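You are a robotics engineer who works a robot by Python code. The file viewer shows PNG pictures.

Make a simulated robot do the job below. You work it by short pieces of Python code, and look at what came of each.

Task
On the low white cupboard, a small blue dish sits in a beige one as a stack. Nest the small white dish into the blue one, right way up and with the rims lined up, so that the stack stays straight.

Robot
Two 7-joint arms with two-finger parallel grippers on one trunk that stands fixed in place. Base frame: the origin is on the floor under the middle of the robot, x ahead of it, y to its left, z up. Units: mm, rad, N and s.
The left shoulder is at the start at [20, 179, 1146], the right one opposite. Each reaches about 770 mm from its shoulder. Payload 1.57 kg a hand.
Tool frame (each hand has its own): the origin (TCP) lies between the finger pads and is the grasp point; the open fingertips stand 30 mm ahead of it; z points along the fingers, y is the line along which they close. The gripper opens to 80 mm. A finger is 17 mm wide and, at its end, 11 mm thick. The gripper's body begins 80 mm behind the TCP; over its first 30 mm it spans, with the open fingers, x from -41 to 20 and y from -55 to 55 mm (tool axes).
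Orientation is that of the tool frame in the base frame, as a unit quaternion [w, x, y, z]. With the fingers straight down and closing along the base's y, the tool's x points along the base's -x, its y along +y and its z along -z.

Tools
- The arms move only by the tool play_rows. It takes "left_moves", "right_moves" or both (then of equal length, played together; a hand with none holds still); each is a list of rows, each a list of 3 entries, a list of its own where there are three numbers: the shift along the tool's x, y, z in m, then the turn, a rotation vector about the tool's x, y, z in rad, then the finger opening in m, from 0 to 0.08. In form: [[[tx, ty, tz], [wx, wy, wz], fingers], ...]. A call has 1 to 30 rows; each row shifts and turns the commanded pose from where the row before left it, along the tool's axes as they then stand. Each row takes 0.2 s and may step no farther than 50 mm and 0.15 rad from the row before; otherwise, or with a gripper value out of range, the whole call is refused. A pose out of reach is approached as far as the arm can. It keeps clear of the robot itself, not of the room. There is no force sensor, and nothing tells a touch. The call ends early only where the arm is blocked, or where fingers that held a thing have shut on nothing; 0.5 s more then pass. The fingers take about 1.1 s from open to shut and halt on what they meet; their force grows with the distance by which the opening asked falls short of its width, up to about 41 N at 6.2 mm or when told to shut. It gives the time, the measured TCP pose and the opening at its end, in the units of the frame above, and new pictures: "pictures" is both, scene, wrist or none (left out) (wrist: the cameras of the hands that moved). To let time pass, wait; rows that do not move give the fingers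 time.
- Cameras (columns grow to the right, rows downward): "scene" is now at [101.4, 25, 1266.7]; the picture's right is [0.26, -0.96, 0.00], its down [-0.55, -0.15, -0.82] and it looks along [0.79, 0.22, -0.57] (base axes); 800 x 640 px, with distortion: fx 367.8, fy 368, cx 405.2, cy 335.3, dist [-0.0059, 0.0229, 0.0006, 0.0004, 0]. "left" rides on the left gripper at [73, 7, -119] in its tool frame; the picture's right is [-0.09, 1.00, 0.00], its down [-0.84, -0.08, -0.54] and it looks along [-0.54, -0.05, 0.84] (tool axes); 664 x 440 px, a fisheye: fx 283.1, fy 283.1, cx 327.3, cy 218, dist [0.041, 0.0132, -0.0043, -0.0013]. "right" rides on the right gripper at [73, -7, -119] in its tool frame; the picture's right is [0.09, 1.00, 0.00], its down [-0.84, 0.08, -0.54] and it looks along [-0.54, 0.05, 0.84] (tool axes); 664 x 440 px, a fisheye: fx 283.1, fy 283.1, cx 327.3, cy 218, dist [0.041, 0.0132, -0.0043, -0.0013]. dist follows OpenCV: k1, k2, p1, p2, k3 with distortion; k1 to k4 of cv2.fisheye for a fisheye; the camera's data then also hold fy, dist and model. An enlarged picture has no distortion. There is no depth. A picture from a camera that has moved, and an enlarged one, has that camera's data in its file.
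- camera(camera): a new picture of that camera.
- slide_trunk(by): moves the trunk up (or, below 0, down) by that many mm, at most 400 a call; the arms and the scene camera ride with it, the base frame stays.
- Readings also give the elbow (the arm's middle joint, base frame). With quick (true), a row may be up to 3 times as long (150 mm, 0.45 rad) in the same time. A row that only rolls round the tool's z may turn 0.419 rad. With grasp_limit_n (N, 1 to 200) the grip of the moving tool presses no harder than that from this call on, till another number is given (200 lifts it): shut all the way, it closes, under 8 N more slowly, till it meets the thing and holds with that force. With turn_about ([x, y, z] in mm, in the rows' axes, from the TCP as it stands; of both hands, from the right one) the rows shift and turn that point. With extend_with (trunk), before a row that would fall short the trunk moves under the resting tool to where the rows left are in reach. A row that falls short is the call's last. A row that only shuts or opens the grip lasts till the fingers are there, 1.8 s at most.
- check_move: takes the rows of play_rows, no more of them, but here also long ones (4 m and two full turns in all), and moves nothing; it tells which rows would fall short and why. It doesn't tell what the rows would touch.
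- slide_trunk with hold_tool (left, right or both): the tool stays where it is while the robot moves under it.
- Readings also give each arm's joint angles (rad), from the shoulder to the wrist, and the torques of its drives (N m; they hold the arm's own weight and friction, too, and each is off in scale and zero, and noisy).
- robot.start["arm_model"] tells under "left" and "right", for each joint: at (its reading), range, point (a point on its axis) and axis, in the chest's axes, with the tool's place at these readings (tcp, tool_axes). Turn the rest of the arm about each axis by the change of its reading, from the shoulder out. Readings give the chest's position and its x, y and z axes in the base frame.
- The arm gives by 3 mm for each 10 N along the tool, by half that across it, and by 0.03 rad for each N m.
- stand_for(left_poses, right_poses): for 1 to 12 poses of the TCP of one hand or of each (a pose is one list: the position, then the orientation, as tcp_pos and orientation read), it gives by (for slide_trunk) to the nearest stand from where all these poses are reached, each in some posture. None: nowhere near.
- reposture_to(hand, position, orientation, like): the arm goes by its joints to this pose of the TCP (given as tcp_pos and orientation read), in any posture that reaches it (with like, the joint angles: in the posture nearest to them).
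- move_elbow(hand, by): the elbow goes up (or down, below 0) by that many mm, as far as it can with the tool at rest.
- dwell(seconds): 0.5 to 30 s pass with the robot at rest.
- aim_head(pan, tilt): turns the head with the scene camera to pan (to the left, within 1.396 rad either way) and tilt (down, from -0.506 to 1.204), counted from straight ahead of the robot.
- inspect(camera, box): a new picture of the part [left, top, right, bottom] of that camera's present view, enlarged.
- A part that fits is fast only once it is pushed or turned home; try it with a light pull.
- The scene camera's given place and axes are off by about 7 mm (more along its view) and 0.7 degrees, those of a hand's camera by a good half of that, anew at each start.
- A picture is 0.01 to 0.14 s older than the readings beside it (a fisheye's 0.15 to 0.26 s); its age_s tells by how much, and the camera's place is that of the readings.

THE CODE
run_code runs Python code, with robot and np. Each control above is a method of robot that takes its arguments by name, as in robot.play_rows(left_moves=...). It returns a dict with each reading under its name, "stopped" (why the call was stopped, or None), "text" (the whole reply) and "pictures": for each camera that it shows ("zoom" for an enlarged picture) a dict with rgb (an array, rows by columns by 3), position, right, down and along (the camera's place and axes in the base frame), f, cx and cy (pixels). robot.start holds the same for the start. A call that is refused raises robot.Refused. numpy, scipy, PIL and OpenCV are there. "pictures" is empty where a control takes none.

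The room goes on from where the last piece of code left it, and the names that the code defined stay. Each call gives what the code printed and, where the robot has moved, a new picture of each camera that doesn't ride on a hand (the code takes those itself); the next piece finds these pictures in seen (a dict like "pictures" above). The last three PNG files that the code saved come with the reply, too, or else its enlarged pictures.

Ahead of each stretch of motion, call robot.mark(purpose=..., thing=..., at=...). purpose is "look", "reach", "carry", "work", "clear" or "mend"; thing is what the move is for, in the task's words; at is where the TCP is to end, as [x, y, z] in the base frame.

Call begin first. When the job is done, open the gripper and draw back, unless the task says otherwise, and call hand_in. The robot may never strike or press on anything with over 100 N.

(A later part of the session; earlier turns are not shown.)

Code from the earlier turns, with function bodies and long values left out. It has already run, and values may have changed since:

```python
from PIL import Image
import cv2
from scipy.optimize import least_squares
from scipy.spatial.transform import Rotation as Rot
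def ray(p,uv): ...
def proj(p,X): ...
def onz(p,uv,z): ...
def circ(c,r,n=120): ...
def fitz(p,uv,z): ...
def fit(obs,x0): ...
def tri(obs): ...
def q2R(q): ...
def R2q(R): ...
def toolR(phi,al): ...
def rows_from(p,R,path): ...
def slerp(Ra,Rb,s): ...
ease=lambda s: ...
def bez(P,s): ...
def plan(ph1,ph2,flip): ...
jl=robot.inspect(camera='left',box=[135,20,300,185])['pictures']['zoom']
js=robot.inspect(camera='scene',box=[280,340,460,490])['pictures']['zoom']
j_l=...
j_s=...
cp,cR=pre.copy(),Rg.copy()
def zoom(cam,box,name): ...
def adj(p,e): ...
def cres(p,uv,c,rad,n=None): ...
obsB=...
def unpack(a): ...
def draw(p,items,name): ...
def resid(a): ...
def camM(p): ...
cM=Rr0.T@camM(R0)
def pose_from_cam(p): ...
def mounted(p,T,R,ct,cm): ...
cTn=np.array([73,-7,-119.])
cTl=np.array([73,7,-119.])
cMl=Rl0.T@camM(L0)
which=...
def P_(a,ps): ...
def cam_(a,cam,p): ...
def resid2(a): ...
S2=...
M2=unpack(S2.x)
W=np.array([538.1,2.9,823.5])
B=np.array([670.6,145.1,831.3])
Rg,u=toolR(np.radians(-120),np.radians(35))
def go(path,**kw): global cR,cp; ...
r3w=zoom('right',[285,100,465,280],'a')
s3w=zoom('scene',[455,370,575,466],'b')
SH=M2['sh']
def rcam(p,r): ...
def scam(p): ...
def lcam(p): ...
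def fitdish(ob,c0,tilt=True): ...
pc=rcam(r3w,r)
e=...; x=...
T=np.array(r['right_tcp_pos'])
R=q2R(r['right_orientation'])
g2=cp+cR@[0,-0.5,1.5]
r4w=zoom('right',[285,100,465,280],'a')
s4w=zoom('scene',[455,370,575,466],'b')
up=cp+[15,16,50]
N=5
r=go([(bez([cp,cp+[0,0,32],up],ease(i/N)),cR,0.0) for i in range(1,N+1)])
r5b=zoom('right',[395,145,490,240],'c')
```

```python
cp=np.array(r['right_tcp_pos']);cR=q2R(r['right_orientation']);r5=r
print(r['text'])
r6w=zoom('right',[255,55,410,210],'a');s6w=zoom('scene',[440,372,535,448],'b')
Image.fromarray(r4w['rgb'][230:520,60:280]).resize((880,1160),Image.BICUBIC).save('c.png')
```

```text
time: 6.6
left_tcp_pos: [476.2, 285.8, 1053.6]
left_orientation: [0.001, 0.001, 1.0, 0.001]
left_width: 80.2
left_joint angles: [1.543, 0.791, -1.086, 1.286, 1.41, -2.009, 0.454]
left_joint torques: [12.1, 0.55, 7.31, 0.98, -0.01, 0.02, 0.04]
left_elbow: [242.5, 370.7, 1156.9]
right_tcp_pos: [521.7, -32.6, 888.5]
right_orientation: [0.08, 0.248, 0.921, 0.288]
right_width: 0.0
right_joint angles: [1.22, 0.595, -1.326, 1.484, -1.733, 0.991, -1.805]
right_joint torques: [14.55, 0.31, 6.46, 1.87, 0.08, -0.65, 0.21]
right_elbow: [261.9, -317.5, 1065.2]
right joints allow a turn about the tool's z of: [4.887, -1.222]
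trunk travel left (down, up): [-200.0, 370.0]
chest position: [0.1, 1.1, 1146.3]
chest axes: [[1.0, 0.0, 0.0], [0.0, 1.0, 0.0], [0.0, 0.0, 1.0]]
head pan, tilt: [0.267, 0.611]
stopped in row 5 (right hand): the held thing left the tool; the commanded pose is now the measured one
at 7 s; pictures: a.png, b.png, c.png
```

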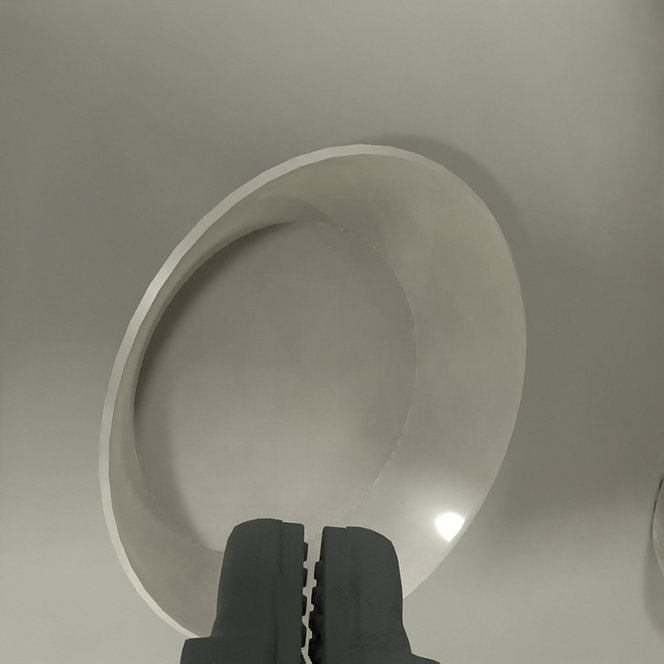

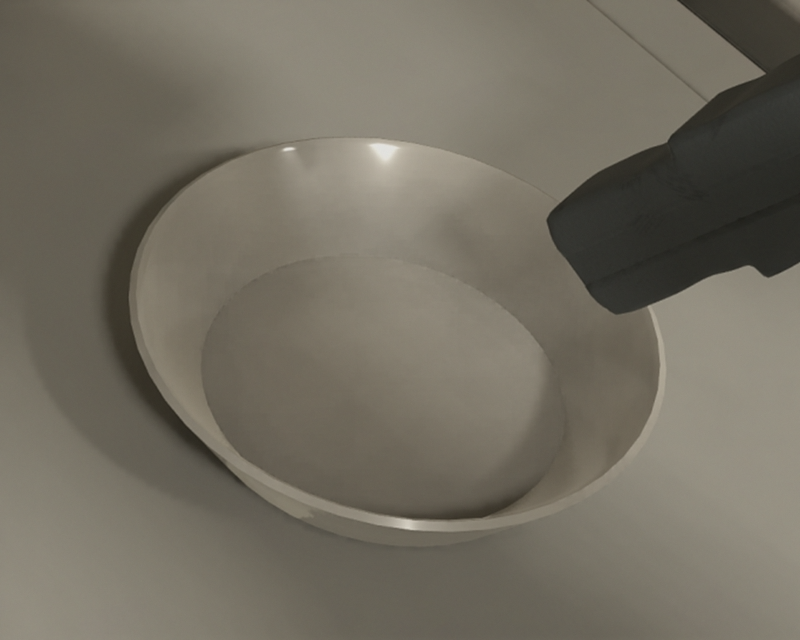

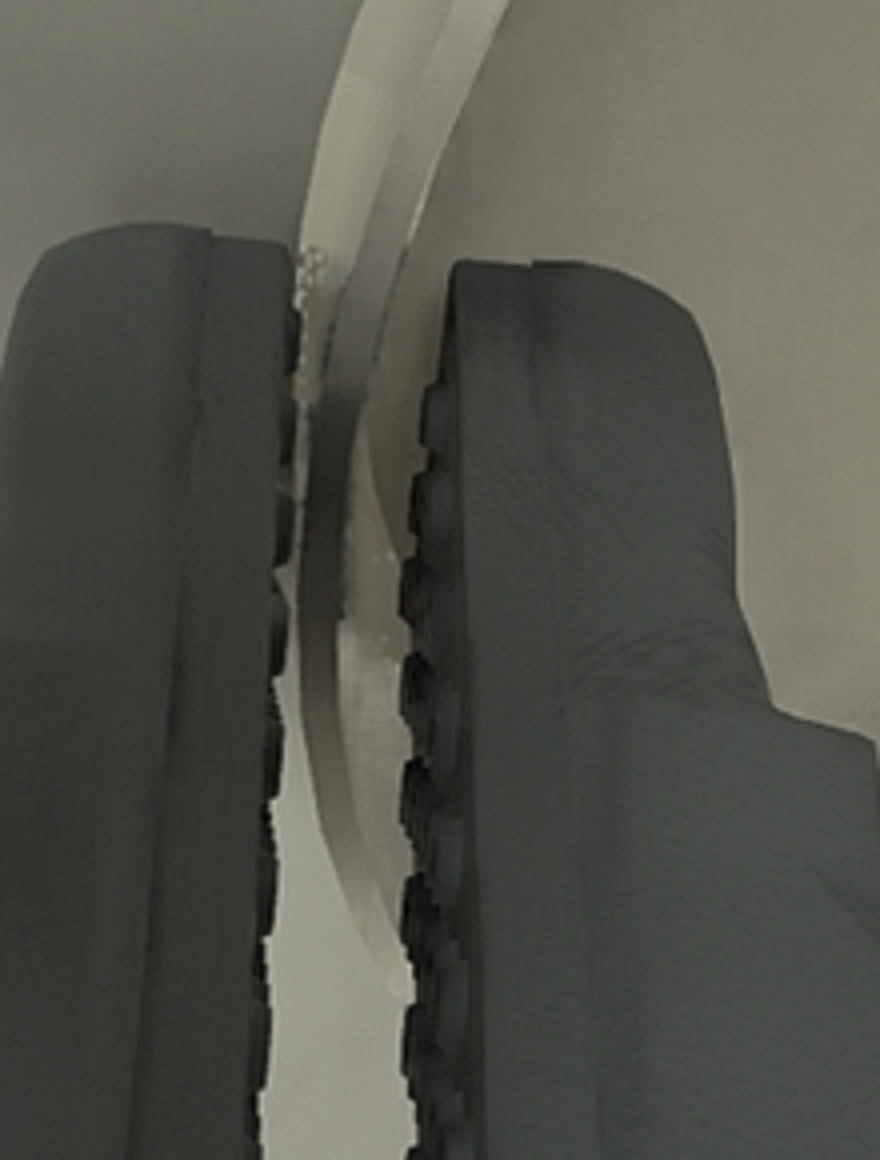

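```python
from scipy.ndimage import map_coordinates,gaussian_filter
pc=rcam(r6w,r5);ps=scam(s6w)
ob_r=[(pc,'top',[(470,188),(505,240),(523,300),(526,360),(515,425),(490,495),(450,555),(410,595),(365,153),(300,166),(230,209),(170,277),(128,360),(109,450),(120,540)]),(pc,'out',[(99,460),(108,380),(140,300),(190,230),(260,175),(350,144),(110,540),(140,595)]),(pc,'floor',[(135,415),(155,320),(215,250),(300,222),(380,258),(415,340),(400,440),(365,505),(150,495)])]
ob_s=[(ps,'top',[(200,178),(270,147),(360,137),(450,151),(530,184),(137,295),(175,398),(270,477),(400,517),(490,517),(580,488),(640,435)]),(ps,'out',[(129,300),(150,378),(220,458),(320,511),(440,532),(540,517),(620,468),(665,370)]),(ps,'floor',[(202,365),(230,298),(340,255),(450,277),(530,335),(566,415)])]
print(fitdish(ob_r,W,False),fitdish(ob_s,W,False),fitdish(ob_r+ob_s,W,False),sep='\n')
print('scene at z',fitz(ps,ob_s[1][2],821.8))
# failed grip
r4={'right_tcp_pos':[508.8,-48.8,838.4],'right_orientation':[0.079,0.248,0.921,0.289]}
p4=rcam(r4w,r4)
x,e=fitdish([(p4,'top',[(505,77),(523,120),(530,180),(520,255),(492,330),(455,388),(405,39),(345,58),(285,101),(225,168),(180,250),(152,330),(145,400)]),(p4,'out',[(135,385),(141,320),(170,240),(220,153),(280,88),(345,45),(415,28),(143,445)]),(p4,'floor',[(325,98),(380,117),(411,180),(406,245),(381,310)])],W)
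T=np.array(r4['right_tcp_pos']);R=q2R(r4['right_orientation']);print(x,e,R.T@(x[:3]+Rot.from_rotvec([x[3],x[4],0]).apply(49.4*u-[0,0,.6])-T))
print(proj(scam(s4w),T+np.array([[8.07,2.6,29.5],[8.07,-2.6,29.5],[8.07,-12.8,29.5],[8.07,12.8,29.5]])@R.T))
Image.fromarray(np.hstack([s3w['rgb'][320:520,320:520],s4w['rgb'][320:520,320:520]])).point(lambda v:min(255,v*2)).resize((1400,700),Image.BICUBIC).save('a.png')
```

```text
(array([543.86 ,  14.108, 823.21 ,  -0.   ,   0.   ]), np.float64(1.905768240911424))
(array([545.761,  14.433, 823.184,  -0.   ,  -0.   ]), np.float64(1.0407186680333524))
(array([543.553,  13.908, 824.497,  -0.   ,   0.   ]), np.float64(3.279173926175043))
scene at z (array([545.54 ,  14.616,  49.863]), np.float64(0.20075421258243809))
[537.346   2.831 823.286  -0.009  -0.001] 0.8836105609301071 [ 1.155 -0.923 18.079]
[[383.647 433.998]
 [397.7   453.561]
 [425.379 492.095]
 [356.195 395.783]]
at 7 s; pictures: a.png
```

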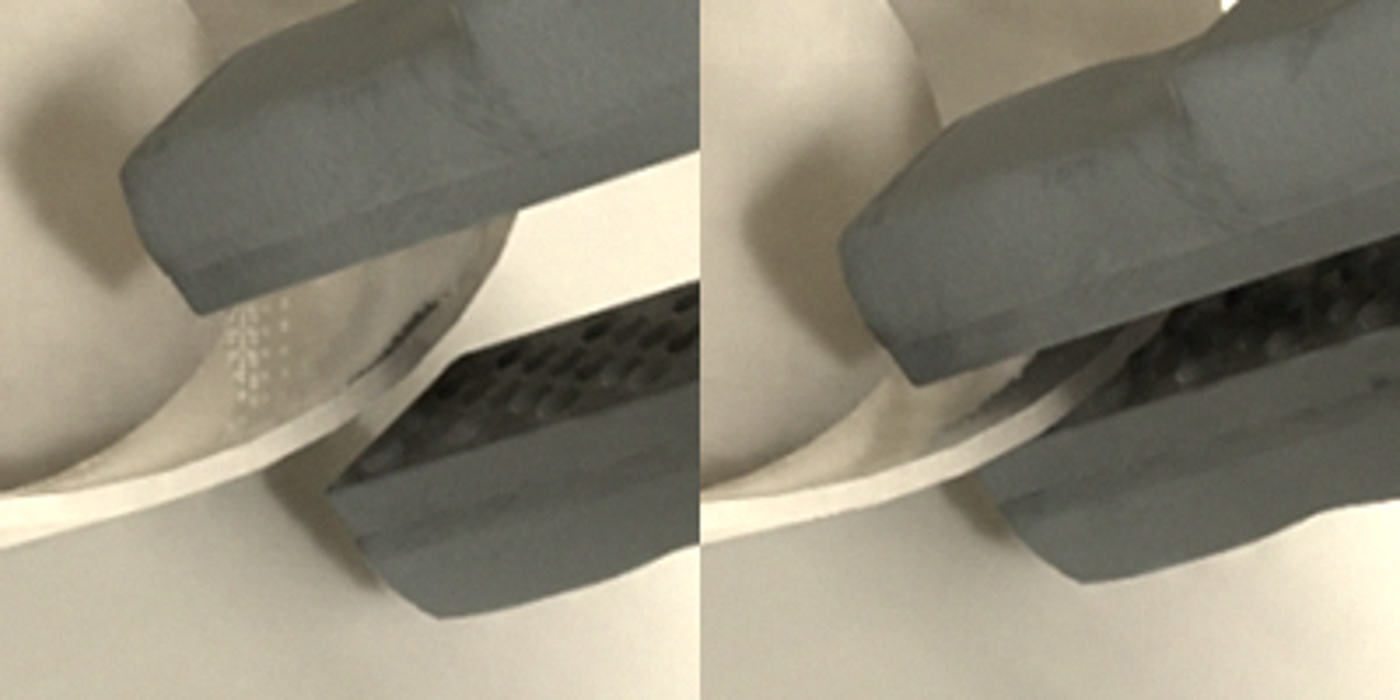

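```python
cp=np.array([522.3,-32.8,888.4])
W=np.array([544.7,14.3,823.1])
rim=W+49.4*u-[0,0,.6]
g=rim-Rg@[0,-0.7,14.5]
pre=g-20*Rg[:,2]
path=[(bez([cp,g-42*Rg[:,2],pre],s),slerp(cR,Rg,s),0.012) for s in(.12,.38,.7,1)]+[(g-d*Rg[:,2],Rg,0.012) for d in(10,3,0)]
robot.mark(purpose='mend',thing='small white dish',at=g.round(1).tolist())
r=go(path,grasp_limit_n=200);r7=r
r7w=zoom('right',[285,100,465,280],'a');s7w=zoom('scene',[450,365,570,461],'b')
```

```text
None {'time': 8.5, 'right_tcp_pos': [515.2, -35.3, 834.5], 'right_orientation': [0.08, 0.248, 0.921, 0.288], 'right_width': 11.8, 'right_joint angles': [1.124, 0.59, -1.358, 1.45, -1.782, 0.892, -1.84], 'right_joint torques': [13.71, 0.64, 6.22, 1.99, 0.09, -0.7, 0.18], 'right_elbow': [254.8, -318.9, 1042.1], 'chest position': [0.1, 1.1, 1146.3]}
cmd [516.128 -35.188 834.779] [0.078 0.247 0.921 0.29 ]
at 8 s; pictures: scene, a.png, b.png
```

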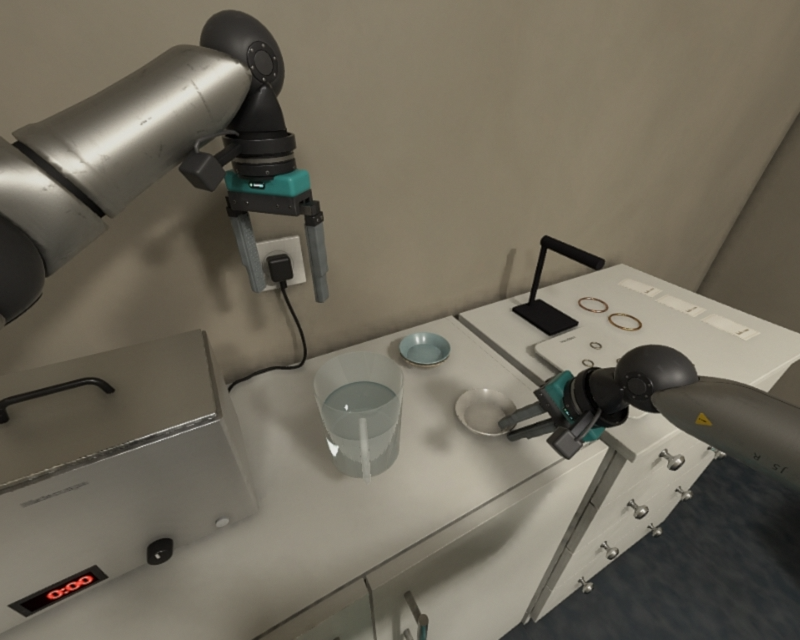

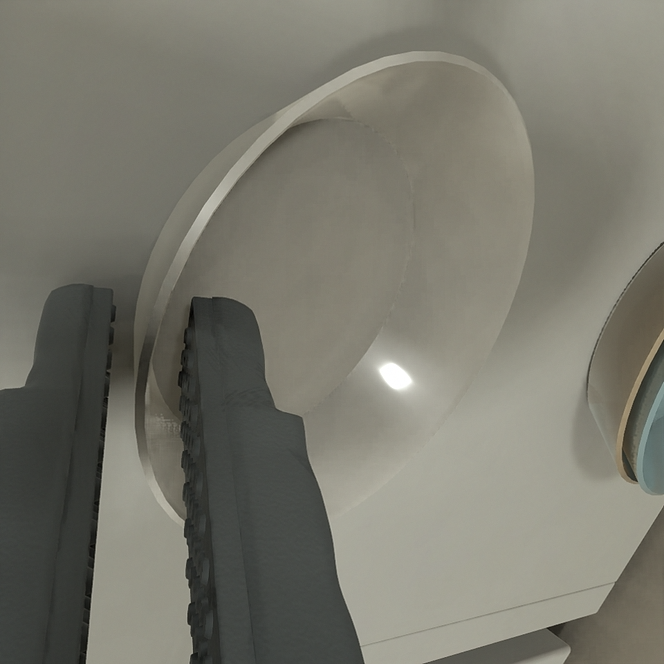

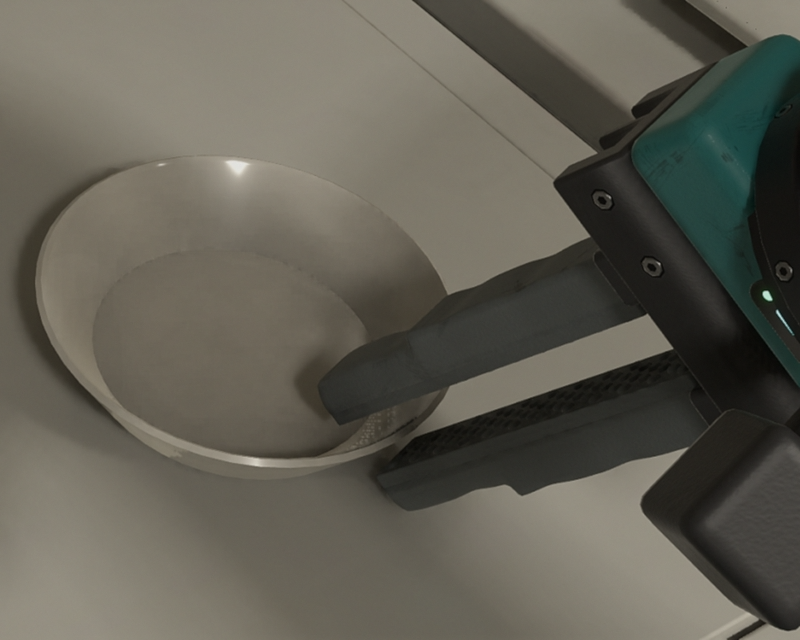

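```python
r=go([(cp,cR,0.0),(cp,cR,0.0)]);r8=r
r8w=zoom('right',[285,100,465,280],'a')
up=cp+[0,0,8]
robot.mark(purpose='carry',thing='small white dish',at=up.round(1).tolist())
r=go([(cp+[0,0,h],cR,0.0) for h in(2,6,8)]);r9=r
r9w=zoom('right',[285,100,465,280],'b');s9w=zoom('scene',[450,365,570,461],'c')
```

```text
None {'time': 9.2, 'right_tcp_pos': [515.1, -35.5, 834.2], 'right_orientation': [0.077, 0.249, 0.921, 0.291], 'right_width': 2.0, 'right_joint angles': [1.121, 0.592, -1.353, 1.447, -1.772, 0.888, -1.848], 'right_joint torques': [14.36, 0.44, 6.22, 1.69, 0.07, -0.6, 0.19], 'right_elbow': [256.3, -319.9, 1038.6], 'chest position': [0.1, 1.1, 1146.3]}
cmd [516.128 -35.188 834.779] [0.078 0.247 0.921 0.29 ]
None {'time': 10.4, 'right_tcp_pos': [516.2, -34.9, 843.6], 'right_orientation': [0.078, 0.248, 0.921, 0.291], 'right_width': 2.0, 'right_joint angles': [1.134, 0.593, -1.349, 1.452, -1.766, 0.904, -1.841], 'right_joint torques': [13.95, 0.15, 6.51, 2.14, 0.09, -0.79, 0.21], 'right_elbow': [256.8, -317.7, 1043.3], 'chest position': [0.1, 1.1, 1146.3]}
cmd [516.128 -35.188 842.779] [0.078 0.247 0.921 0.29 ]
at 10 s; pictures: scene, a.png, b.png, c.png
```

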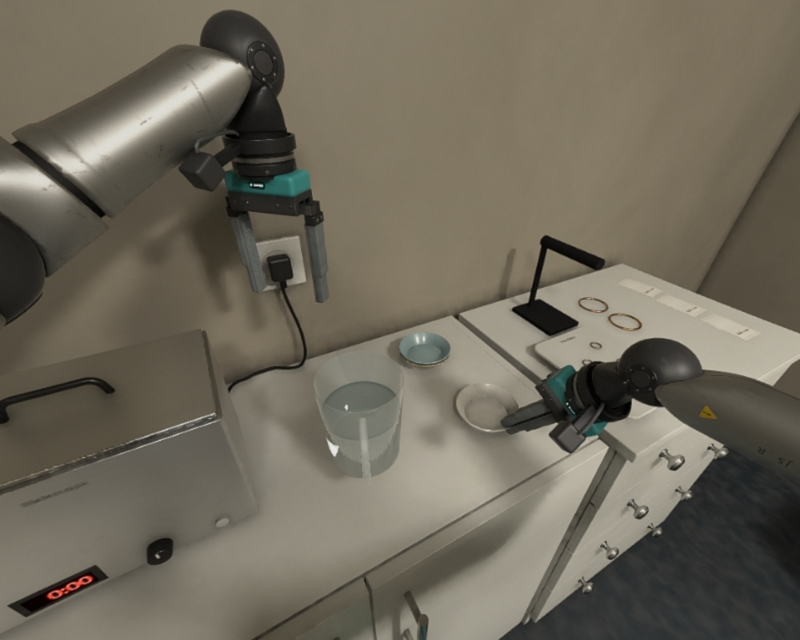

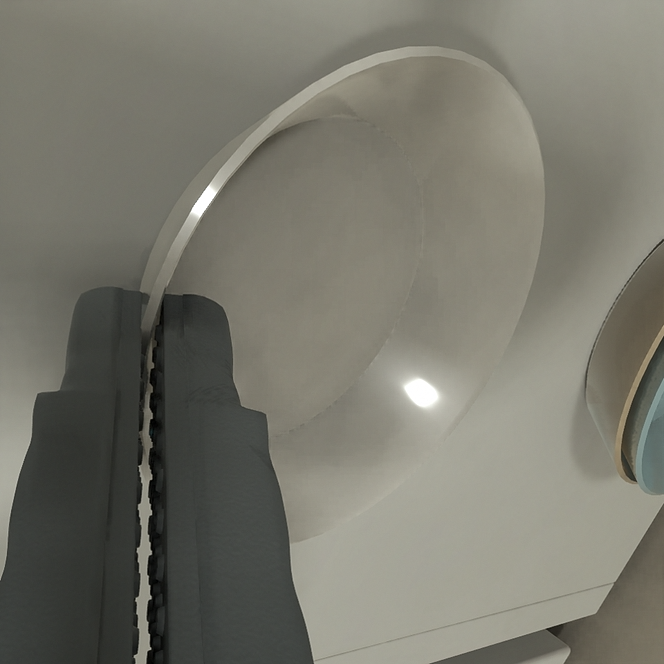

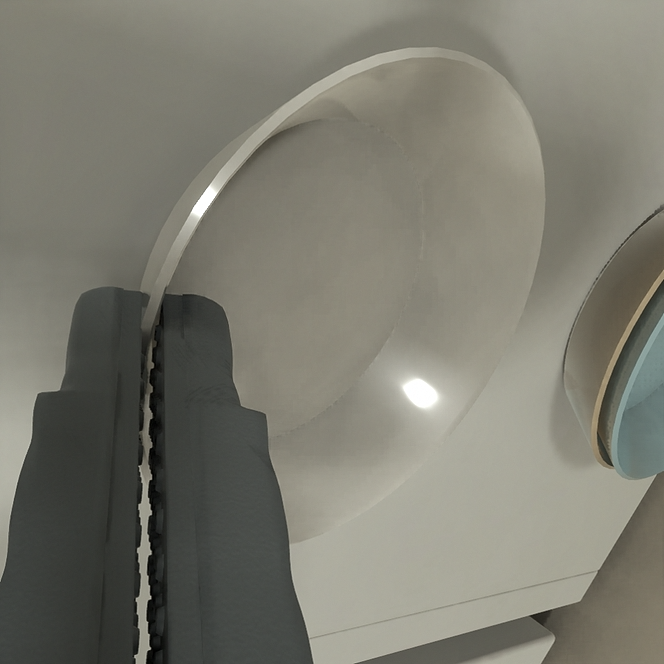

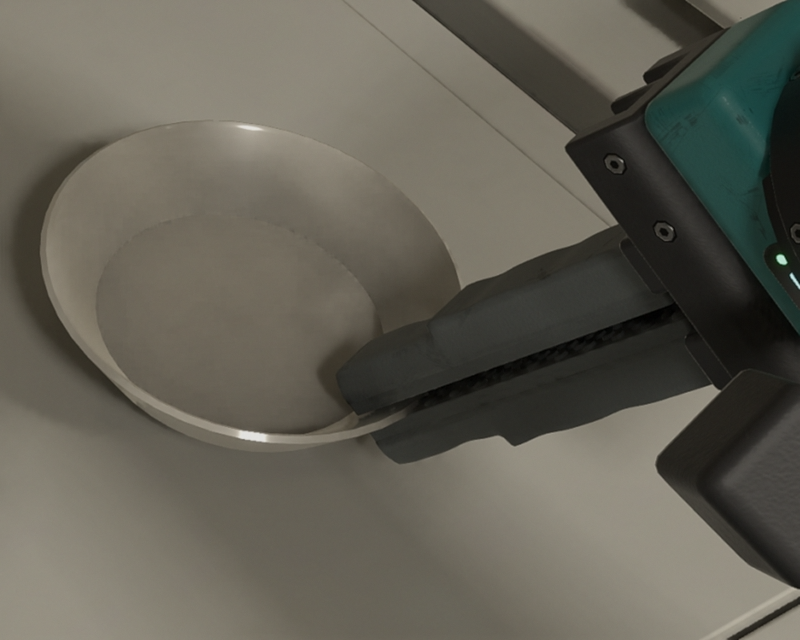

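```python
p9=rcam(r9w,r9)
ob9=[(p9,'top',[(510,88),(535,135),(545,200),(535,275),(507,345),(470,408),(410,58),(350,77),(290,118),(230,181),(185,250),(160,305)]),(p9,'out',[(150,300),(175,240),(220,172),(280,108),(345,66),(420,47),(470,54)]),(p9,'floor',[(325,119),(385,136),(420,200),(412,275),(385,338),(335,400),(280,434)])]
ps=scam(s9w)
os9=[(ps,'top',[(100,148),(160,125),(220,120),(300,136),(370,168),(430,222),(47,250),(75,332),(150,398),(250,432),(330,433)]),(ps,'out',[(40,255),(55,315),(105,380),(180,423),(280,445),(350,438)]),(ps,'floor',[(97,300),(125,245),(220,212),(300,232),(360,283)])]
T=np.array(r9['right_tcp_pos']);R=q2R(r9['right_orientation'])
for ob in(os9,ob9+os9,ob9):
    x,e=fitdish(ob,W+[0,0,8]);Rd=Rot.from_rotvec([x[3],x[4],0]).as_matrix()
    print(x,e,'rim in tool',R.T@(x[:3]+Rd@(49.4*u-[0,0,.6])-T),'n',Rd[:,2])
dC=R.T@(x[:3]-T);dN=R.T@Rd[:,2];print(dC,dN)
# the blue dish from the later hand pictures
p5=rcam(r5b,r5)
print(fitdish([(p5,'top',[(207,350),(215,280),(243,200),(285,122),(340,52),(550,40),(540,120),(510,197),(460,280),(400,355),(330,413),(270,436)]),(p5,'out',[(197,350),(205,280),(234,197),(277,117),(333,45),(208,405)])],B))
print(B)
```

```text
[549.984  14.383 828.753   0.025  -0.057] 1.3188461506009235 rim in tool [-4.673 -1.874 20.557] n [-0.057 -0.025  0.998]
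[545.839  14.21  832.654   0.022  -0.033] 1.769752212353626 rim in tool [-1.13  -1.082 15.477] n [-0.033 -0.022  0.999]
[544.108  12.403 834.457   0.017  -0.015] 1.0564971171659545 rim in tool [-0.518 -1.681 12.052] n [-0.015 -0.017  1.   ]
[-0.4   39.704 39.032] [ 0.006  0.556 -0.831]
(array([669.892, 148.487, 827.295,   0.003,  -0.005]), np.float64(1.0364541667605007))
[670.6 145.1 831.3]
at 10 s; pictures: none, as the robot has not moved
```

```python
dC=R.T@(np.array([545.2,13.6,833.2])-T);dN=R.T@np.array([-.018,-.02,1]);dN/=np.linalg.norm(dN);print(dC,dN)
def place(ph,al,c):
    R2,u2=toolR(np.radians(ph),np.radians(al));return np.array(c)-R2@dC,R2
cube=np.array([cTn+cM@[i*15,j*15,k] for i in(-1,1) for j in(-1,1) for k in(0,-30)])
J2,e=fit([(lcam(jl),j_l),(scam(js),j_s)],[440,186,937,60]);print(J2,e)
for ph in(-138,-143,-148,-153):
  for al in (33.5,29):
    t,R2=place(ph,al,B+[0,0,14]);th,Rh=place(ph,33.5,B+[0,0,35])
    X=t+cube@R2.T;dr=np.linalg.norm(X[:,:2]-J2[:2],axis=1)-J2[3];dz=X[:,2]-J2[2]
    cl=np.hypot(np.maximum(dr,0),np.maximum(dz,0)).min()
    wr=t-210*R2[:,2]
    print(ph,al,t.round(),'jug',round(cl),'wrist dist',np.linalg.norm(wr-[20,-178,1146]).round(),robot.check_move(right_moves=rows_from(cp,cR,[(cp+[0,0,40],cR,0),(th,Rh,0),(t,R2,0)]))['text'])
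```

```text
[-0.744 40.278 40.97 ] [ 0.006  0.553 -0.833]
[436.713 182.068 940.406  58.037] 0.7917727436073464
-138 33.5 [628. 108. 857.] jug 30 wrist dist 574.0 right hand would fall short: row 2, 3 (row 2: the arm is stretched; short by 13.0 mm and 0.017 rad; the last pose is in reach with the trunk moved by -100.0 mm; with extend_with the robot looks for a place from which the rows are in reach)
-138 29 [629. 109. 862.] jug 38 wrist dist 585.0 right hand would fall short: row 2, 3 (row 2: the arm is stretched; short by 13.0 mm and 0.017 rad; no clear posture reaches the last pose from here; with extend_with the robot looks for a place from which the rows are in reach)
-143 33.5 [625. 112. 857.] jug 21 wrist dist 569.0 right hand would fall short: row 2, 3 (row 2: the arm is stretched; short by 8.0 mm and 0.017 rad; the last pose is in reach with the trunk moved by -50.0 mm; with extend_with the robot looks for a place from which the rows are in reach)
-143 29 [626. 113. 862.] jug 32 wrist dist 582.0 right hand would fall short: row 2, 3 (row 2: the arm is stretched; short by 8.0 mm and 0.017 rad; no clear posture reaches the last pose from here; with extend_with the robot looks for a place from which the rows are in reach)
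-148 33.5 [623. 116. 857.] jug 17 wrist dist 567.0 right hand would fall short: row 2, 3 (row 2: the arm is stretched; short by 5.0 mm and 0.017 rad; the last pose is in reach with the trunk moved by -50.0 mm; with extend_with the robot looks for a place from which the rows are in reach)
-148 29 [623. 117. 862.] jug 29 wrist dist 579.0 right hand would fall short: row 2, 3 (row 2: the arm is stretched; short by 5.0 mm and 0.017 rad; no clear posture reaches the last pose from here; with extend_with the robot looks for a place from which the rows are in reach)
-153 33.5 [620. 120. 857.] jug 17 wrist dist 566.0 right hand would fall short: row 2, 3 (row 2: the arm is stretched; short by 5.0 mm and 0.017 rad; the last pose is in reach with the trunk moved by -50.0 mm; with extend_with the robot looks for a place from which the rows are in reach)
-153 29 [621. 121. 862.] jug 26 wrist dist 578.0 right hand would fall short: row 2, 3 (row 2: the arm is stretched; short by 5.0 mm and 0.017 rad; no clear posture reaches the last pose from here; it does with the tool turned by [0.244, -0.471, 0.0] rad about the base axes; with extend_with the robot looks for a place from which the rows are in reach)
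at 10 s; pictures: scene
```

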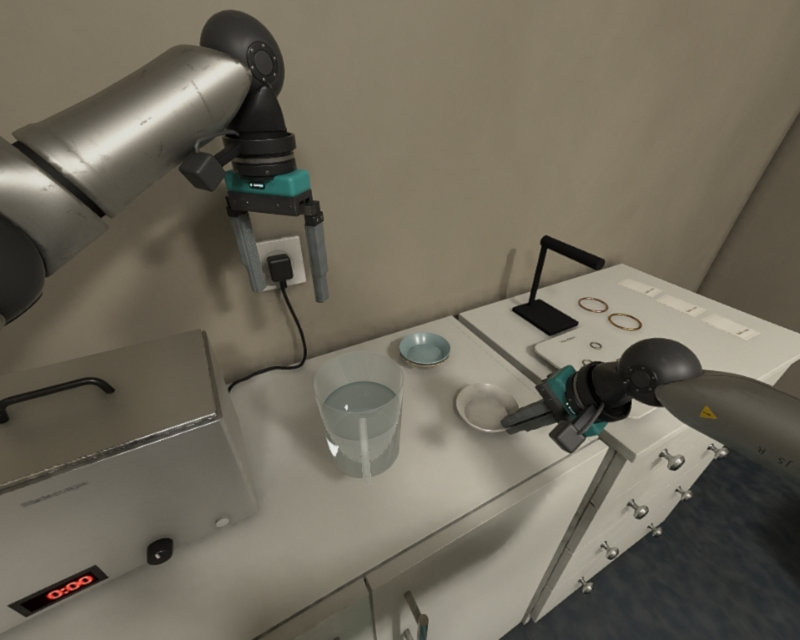

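```python
PH=-143
Rp,up_=toolR(np.radians(PH),np.radians(35))
th,_=place(PH,35,B+18*up_+[0,0,42])
N=11
path=[(bez([cp,cp+[0,0,55],th+[-35,-45,10],th],ease(i/N)),slerp(cR,Rp,ease(i/N)),0.0) for i in range(1,N+1)]
for p,R_,_ in path:
    c=p+R_@dC;X=p+cube@R_.T;print(c.round(),round(np.linalg.norm((c-B)[:2])),'base over rim',round(c[2]-21.2-B[2]),'jug',round((np.linalg.norm(X[:,:2]-J2[:2],axis=1)-J2[3]).min()))
ck=robot.check_move(right_moves=rows_from(cp,cR,path))['text'];print(ck)
if ck.startswith('every'):
    robot.mark(purpose='carry',thing='small white dish',at=th.round(1).tolist())
    r=go(path);r10=r
    r10w=zoom('right',[285,100,465,280],'a');s10=zoom('scene',[385,300,485,380],'b')
```

```text
[546.  13. 836.] 182 base over rim -16 jug 166
[548.  14. 845.] 179 base over rim -7 jug 162
[554.  19. 857.] 172 base over rim 4 jug 151
[565.  30. 867.] 156 base over rim 15 jug 133
[580.  48. 875.] 133 base over rim 22 jug 108
[597.  69. 879.] 106 base over rim 26 jug 80
[616.  90. 879.] 77 base over rim 27 jug 50
[633. 109. 878.] 52 base over rim 25 jug 28
[645. 123. 876.] 33 base over rim 23 jug 15
[653. 131. 874.] 22 base over rim 21 jug 11
[656. 134. 873.] 18 base over rim 21 jug 10
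every row is in reach
None {'time': 13.0, 'right_tcp_pos': [608.6, 101.5, 882.0], 'right_orientation': [0.134, 0.426, 0.853, 0.269], 'right_width': 2.0, 'right_joint angles': [1.307, -0.044, -1.368, 0.747, -1.997, 0.913, -1.41], 'right_joint torques': [16.27, -1.01, 4.58, 2.05, -0.12, -0.69, 0.21], 'right_elbow': [301.9, -142.4, 1076.1], 'chest position': [0.1, 1.2, 1146.3]}
cmd [610.659 100.863 883.758] [0.134 0.426 0.854 0.269]
at 13 s; pictures: scene, a.png, b.png
```

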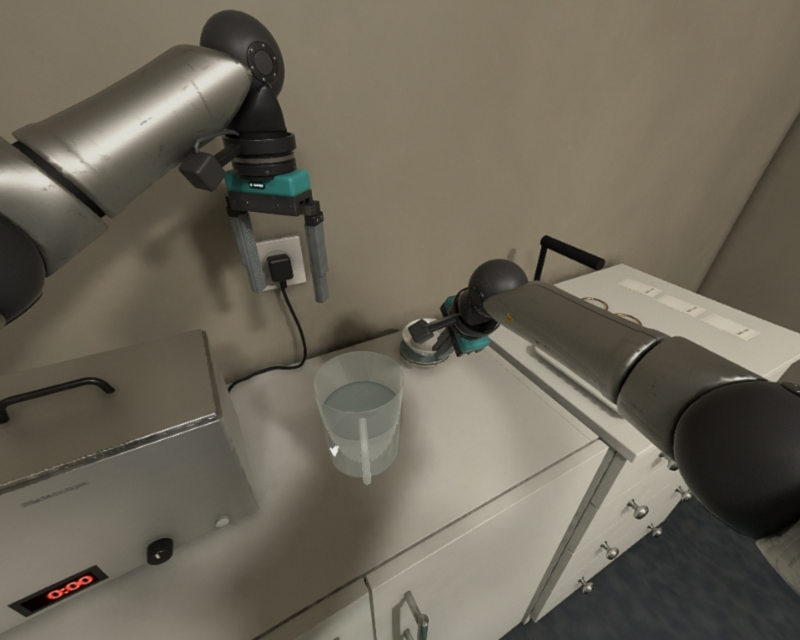

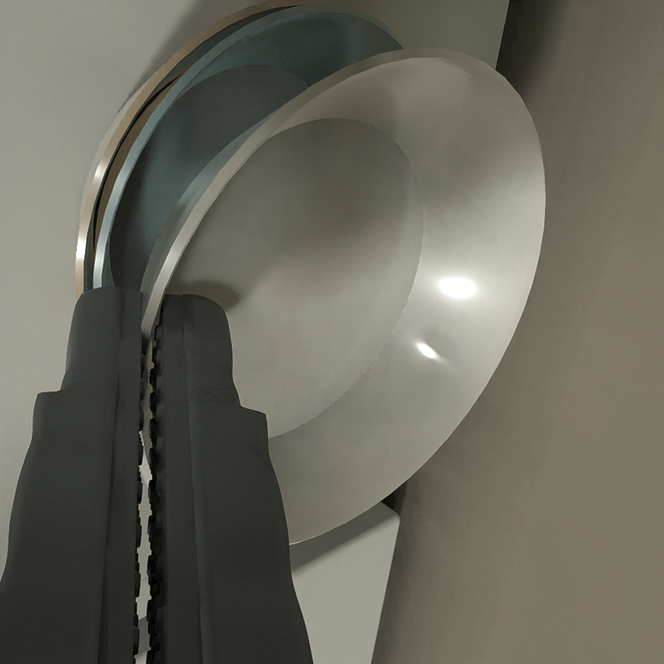

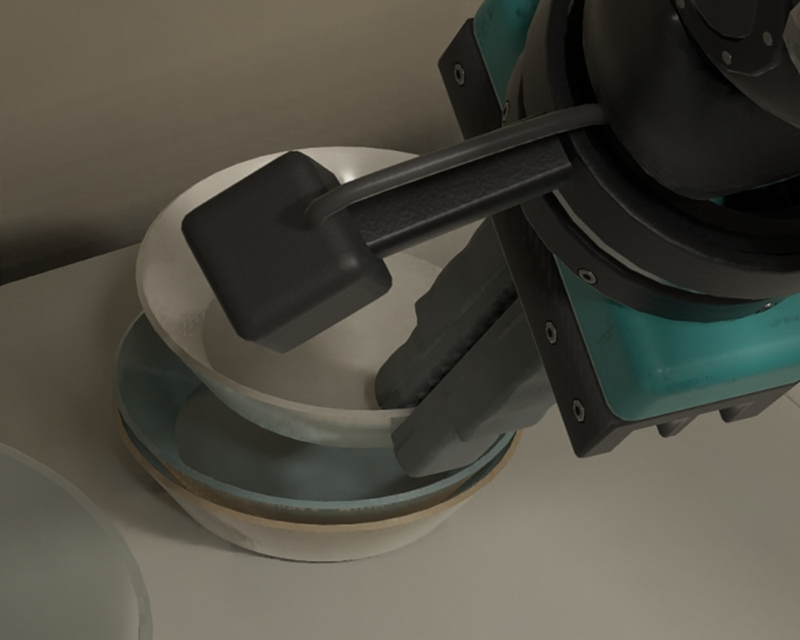

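```python
pc=rcam(r10w,r10);ps=scam(s10)
obw=[(pc,k,np.array(uv)+[0.3,0.7]) for _,k,uv in ob9]
osw=[(ps,'top',[(170,203),(220,170),(280,152),(335,146),(410,153),(144,275),(165,325),(220,375),(300,404),(380,410)]),(ps,'out',[(136,275),(152,322),(205,375),(290,409),(380,418)])]
obb=[(pc,'out',[(93,280),(103,215),(130,147),(170,90),(225,40),(280,10),(330,4)]),(pc,'top',[(103,270),(114,210),(140,148),(180,92),(235,44),(290,16),(350,14)])]
osb=[(scam(p),k,uv) for k,l in obsB.items() for cam,p,uv in l if cam=='s']
for n,a_,b_ in(('hand',obw,obb),('scene',osw,osb),('both',obw+osw,obb+osb)):
    xw,e1=fitdish(a_,B+[-14,-11,42]);xb,e2=fitdish(b_,B,n!='hand');print(n,xw,xb,(xb-xw)[:3],round(e1,2),round(e2,2))
l10=zoom('left',[215,205,315,295],'a')
print(cp+cR@dC)
```

```text
hand [652.787 134.113 872.895   0.008  -0.02 ] [668.528 145.008 829.413   0.     -0.   ] [ 15.741  10.895 -43.482] 1.05 0.69
scene [663.887 137.475 866.887   0.029  -0.06 ] [671.491 145.584 829.964   0.009  -0.005] [  7.605   8.109 -36.923] 0.84 0.92
both [651.203 133.396 874.458   0.006  -0.013] [663.989 143.68  835.835  -0.001   0.005] [ 12.786  10.284 -38.623] 3.98 2.08
[656.225 134.267 873.3  ]
at 13 s; pictures: a.png
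```

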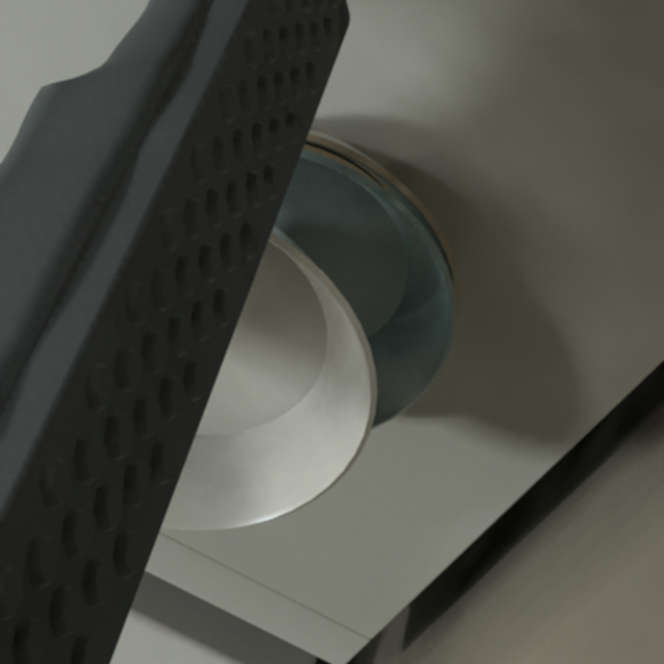

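```python
robot.mark(purpose='carry',thing='small white dish',at=(cp+[15,10.5,-22]).round(1).tolist())
r=robot.slide_trunk(by=-65,hold_tool='right');r11=r;print(r['text'])
r11w=zoom('right',[285,100,465,280],'a');s11=zoom('scene',[375,260,485,348],'b')
for al in(35,34,33):
    t,R2=place(PH,al,cp+cR@dC+[15,10.5,-22.5]);print(al,robot.check_move(right_moves=rows_from(cp,cR,[(t,R2,0)]))['text'])
```

```text
time: 14.7
left_tcp_pos: [476.4, 286.2, 990.0]
left_orientation: [0.001, 0.001, 1.0, 0.001]
left_width: 80.2
left_joint angles: [1.546, 0.789, -1.089, 1.283, 1.41, -2.009, 0.454]
left_joint torques: [11.6, 0.67, 7.44, 1.3, 0.01, -0.01, -0.01]
left_elbow: [243.8, 368.4, 1089.4]
right_tcp_pos: [609.4, 100.2, 883.3]
right_orientation: [0.134, 0.426, 0.853, 0.27]
right_width: 2.0
right_joint angles: [1.417, -0.01, -1.337, 0.833, -1.958, 1.037, -1.372]
right_joint torques: [16.42, -1.67, 4.97, 1.4, -0.14, -0.84, 0.17]
right_elbow: [306.9, -149.1, 1047.2]
trunk travel left (down, up): [-135.0, 435.0]
chest position: [0.8, 0.4, 1082.4]
chest axes: [[1.0, 0.0, 0.0], [0.0, 1.0, 0.0], [0.0, 0.0, 1.0]]
head pan, tilt: [0.267, 0.611]
35 every row is in reach
34 every row is in reach
33 every row is in reach
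at 15 s; pictures: scene, a.png, b.png
```

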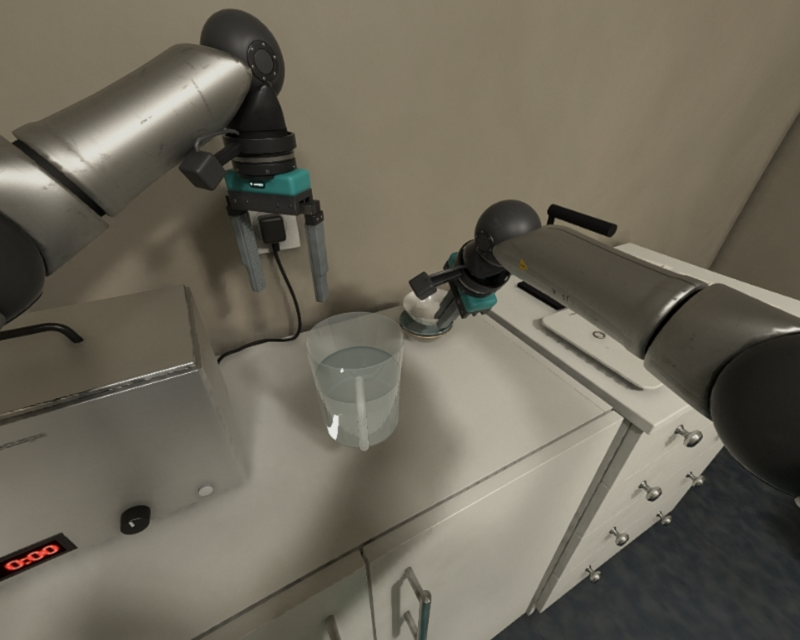

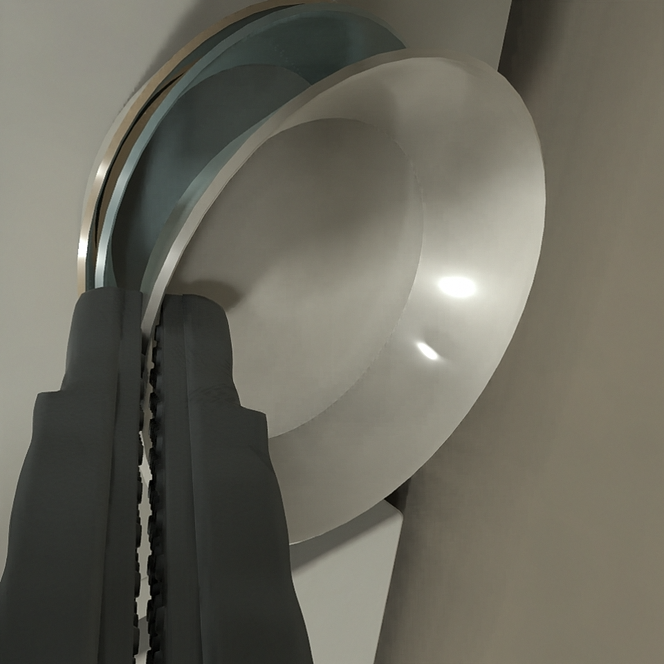

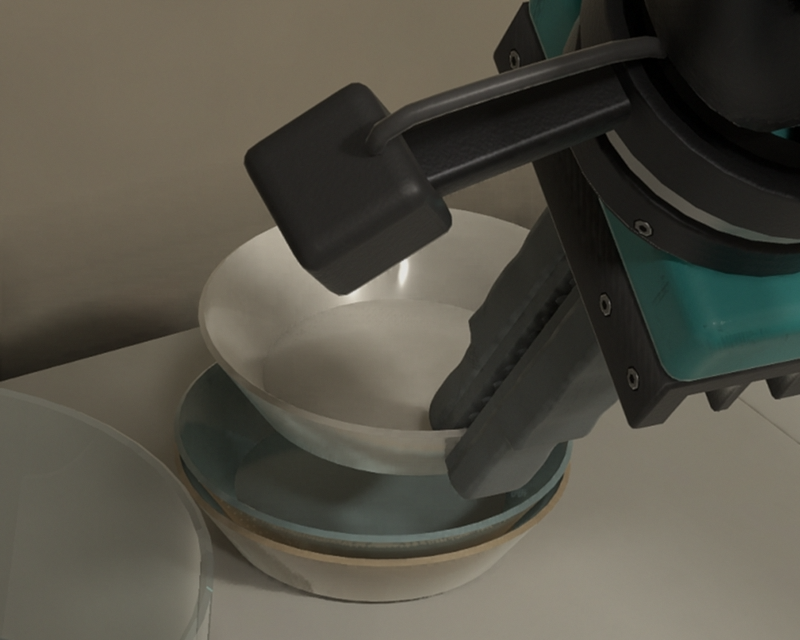

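```python
t,R2=place(PH,33.3,cp+cR@dC+[15,10.5,-22.5])
N=6
path=[(bez([cp,t+[0,0,18],t],ease(i/N)),slerp(cR,R2,ease(i/N)),0.0) for i in range(1,N+1)]
ck=robot.check_move(right_moves=rows_from(cp,cR,path))['text'];print(ck)
if ck.startswith('every'):
    robot.mark(purpose='carry',thing='small white dish',at=t.round(1).tolist())
    r=go(path);r12=r
    r12w=zoom('right',[285,100,465,280],'a');s12=zoom('scene',[385,280,470,348],'b');l12=zoom('left',[195,230,295,330],'c')
```

```text
every row is in reach
None {'time': 16.1, 'right_tcp_pos': [622.4, 112.2, 860.6], 'right_orientation': [0.129, 0.427, 0.857, 0.26], 'right_width': 2.0, 'right_joint angles': [1.419, -0.197, -1.306, 0.454, -1.89, 0.977, -1.588], 'right_joint torques': [16.61, -0.87, 3.32, 2.11, -0.03, -0.79, 0.22], 'right_elbow': [297.9, -94.2, 1046.2], 'chest position': [0.9, 0.5, 1082.4]}
cmd [625.927 111.565 862.929] [0.128 0.427 0.857 0.256]
at 16 s; pictures: scene, a.png, b.png, c.png
```

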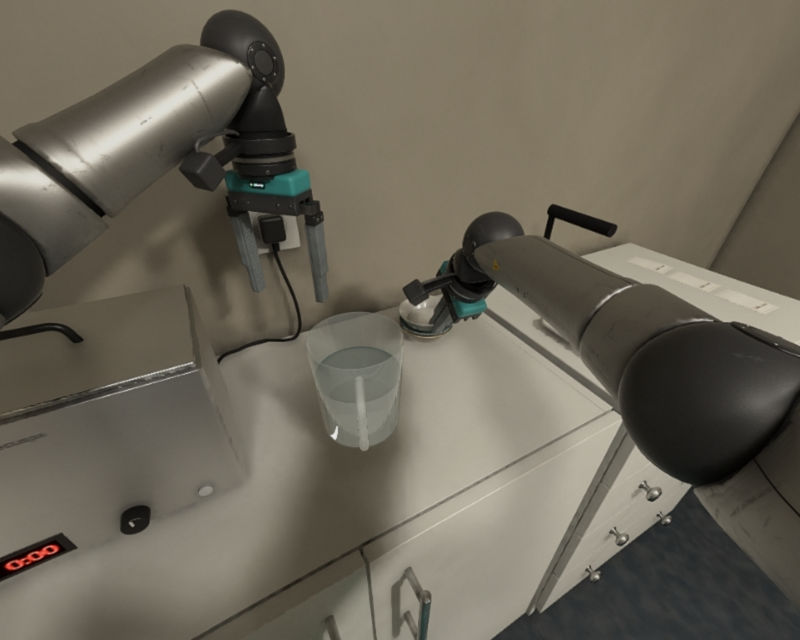

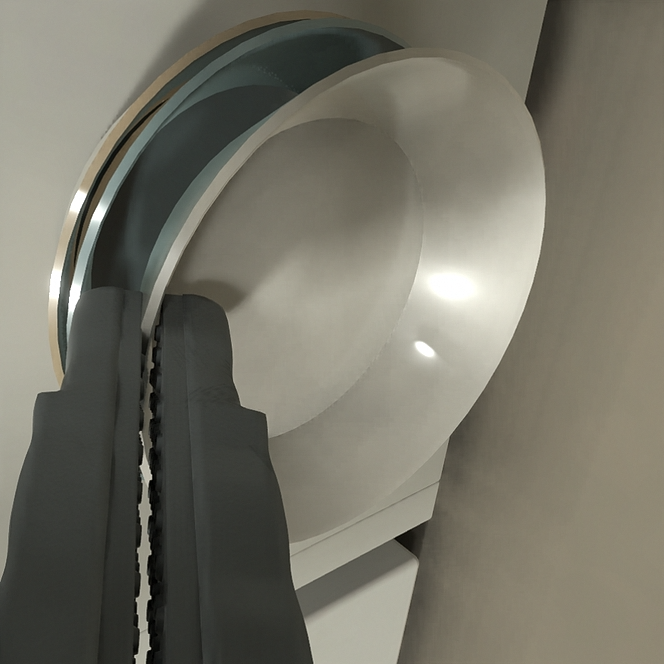

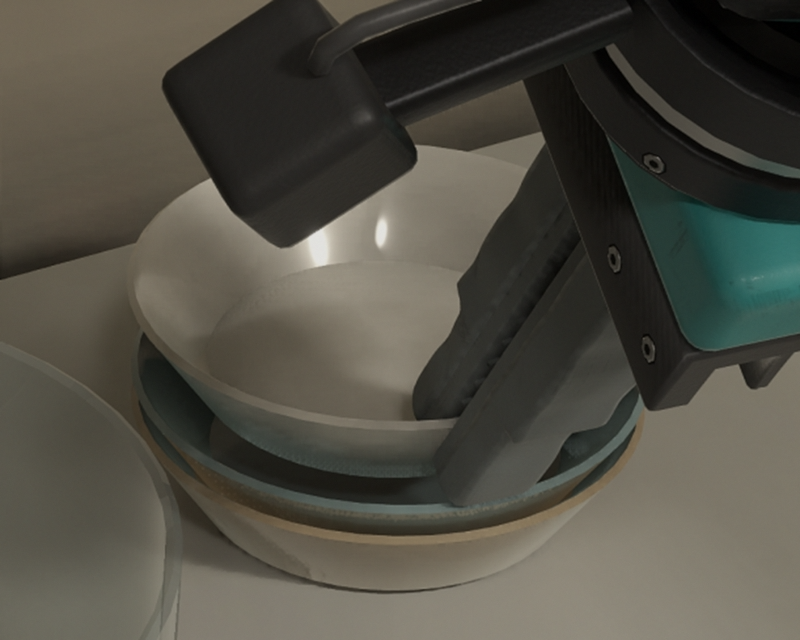

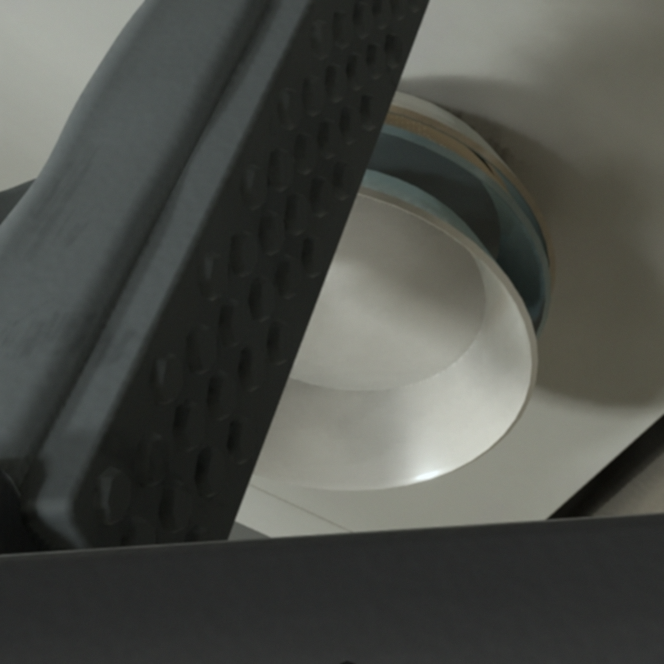

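```python
pc=rcam(r12w,r12);ps=scam(s12)
def lcam2(p,r):return adj(mounted(p,np.array(r['left_tcp_pos'])+S2.x[45:48],q2R(r['left_orientation'])@Rot.from_rotvec(S2.x[48:51]).as_matrix(),cTl,cMl),M2['e']['l'])
pL=lcam2(l12,r12)
def pair(views,w0,b0):
    # joint fit of white and blue, each view with its own small shift
    def f(a):
        o=[]
        for i,(p,ow,ob) in enumerate(views):
            d=a[10+3*i:13+3*i]
            for c,n,oo in((a[0:3],a[3:5],ow),(a[5:8],a[8:10],ob)):
                for k,uv in oo:o.append(cres(p,uv,c+d-Rot.from_rotvec([*n,0]).apply([0,0,SH[k][1]]),SH[k][0],n)/1.5)
            o.append(d/2)
        o.append((a[8:10]-[.006,-.003])/.006)
        return np.concatenate(o)
    s=least_squares(f,np.r_[w0,0,0,b0,0,0,np.zeros(3*len(views))],x_scale=np.r_[[1,1,1,.01,.01]*2,np.ones(3*len(views))],loss='soft_l1');a=s.x
    print('white',a[:5],'blue',a[5:10],'white-blue',a[:3]-a[5:8],'shifts',a[10:],np.std(s.fun));return a
V=[(pc,[(k,uv) for _,k,uv in obw],[('out',[(67,320),(78,255),(105,185),(150,117),(205,66),(265,31),(320,18),(370,25)]),('top',[(82,285),(97,225),(135,157),(185,96),(245,52),(310,30),(360,31)])]),
(ps,[('top',[(160,213),(205,182),(425,145),(480,153),(520,166),(137,285),(160,340),(225,391),(320,416),(420,420)]),('out',[(128,285),(148,340),(215,395),(310,424),(420,430)]),('floor',[(250,294),(320,267),(390,261),(460,270)])],[('out',[(135,375),(150,418),(205,470),(290,505),(390,517),(480,512),(560,487),(620,440)]),('top',[(146,385),(205,460),(290,495),(390,506),(560,477)])]),
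(pL,[('top',[(260,476),(310,487),(370,490),(440,476),(495,445),(525,405)]),('out',[(365,187),(420,206),(480,246),(520,295),(537,350)]),('floor',[(295,380),(360,391),(430,377),(475,340),(486,300)])],[('out',[(387,124),(440,145),(490,181),(530,228),(549,280)])])]
A=pair(V,B+[0,0,20],B)
T=np.array(r12['right_tcp_pos']);R=q2R(r12['right_orientation'])
print('blue rim in tool',R.T@(A[5:8]+A[10:13]+48.8*up_-T))
```

```text
white [669.427 146.163 850.224  -0.002  -0.025] blue [665.414 144.713 832.438  -0.019  -0.003] white-blue [ 4.013  1.45  17.786] shifts [-0.245 -0.173 -2.457  1.508 -0.103 -0.124 -1.095  0.278  3.065] 1.4882401751866778
blue rim in tool [  0.057 -12.993  28.141]
at 16 s; pictures: none, as the robot has not moved
```

```python
for vs in([V[0]],[V[1]],V[:2],[V[0],V[2]],V[1:]):A_=pair(vs,B+[0,0,20],B)
def warp(src,dst):
    s=dst['f']/src['f'];Mx=np.array([[s,0,dst['cx']-s*src['cx']],[0,s,dst['cy']-s*src['cy']]])
    return cv2.warpAffine(src['rgb'],Mx,dst['rgb'].shape[1::-1],flags=cv2.INTER_CUBIC)
w=warp(s11,s12);g1=cv2.cvtColor(w,cv2.COLOR_RGB2GRAY);g2_=cv2.cvtColor(s12['rgb'],cv2.COLOR_RGB2GRAY)
Image.fromarray(np.clip(np.stack([g1,g2_,g2_],2)*2.,0,255).astype(np.uint8)).save('a.png')
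z=zoom('scene',[420,312,458,342],'b');Image.fromarray(np.clip(z['rgb']*1.7,0,255).astype(np.uint8)).save('b.png')
draw(ps,[circ(B,SH['top'][0]),circ(B+[0,0,20],SH['top'][0])],'c')
```

```text
white [666.369 144.781 850.262  -0.005  -0.003] blue [669.193 146.396 824.103   0.006  -0.003] white-blue [-2.824 -1.615 26.159] shifts [ 0. -0.  0.] 0.6082303814725076
white [672.896 147.029 848.597  -0.01   -0.036] blue [684.329 148.793 819.927   0.005  -0.002] white-blue [-11.433  -1.764  28.67 ] shifts [ 0.  0. -0.] 0.8813918085782002
white [671.264 146.63  847.938  -0.005  -0.032] blue [665.117 143.987 832.323  -0.018  -0.007] white-blue [ 6.147  2.643 15.615] shifts [-0.79   0.043 -1.208  0.789 -0.043  1.208] 1.337221792586437
white [668.639 145.952 850.815  -0.004  -0.017] blue [666.691 145.5   830.381   0.002  -0.005] white-blue [ 1.948  0.452 20.433] shifts [-0.112 -0.208 -2.443  0.112  0.208  2.443] 0.8110862242999319
white [671.35  146.181 850.126  -0.003  -0.034] blue [672.947 145.395 828.662  -0.008  -0.005] white-blue [-1.597  0.786 21.464] shifts [ 1.371  0.695 -1.391 -1.371 -0.695  1.391] 1.234968544719091
at 16 s; pictures: a.png, b.png, c.png
```

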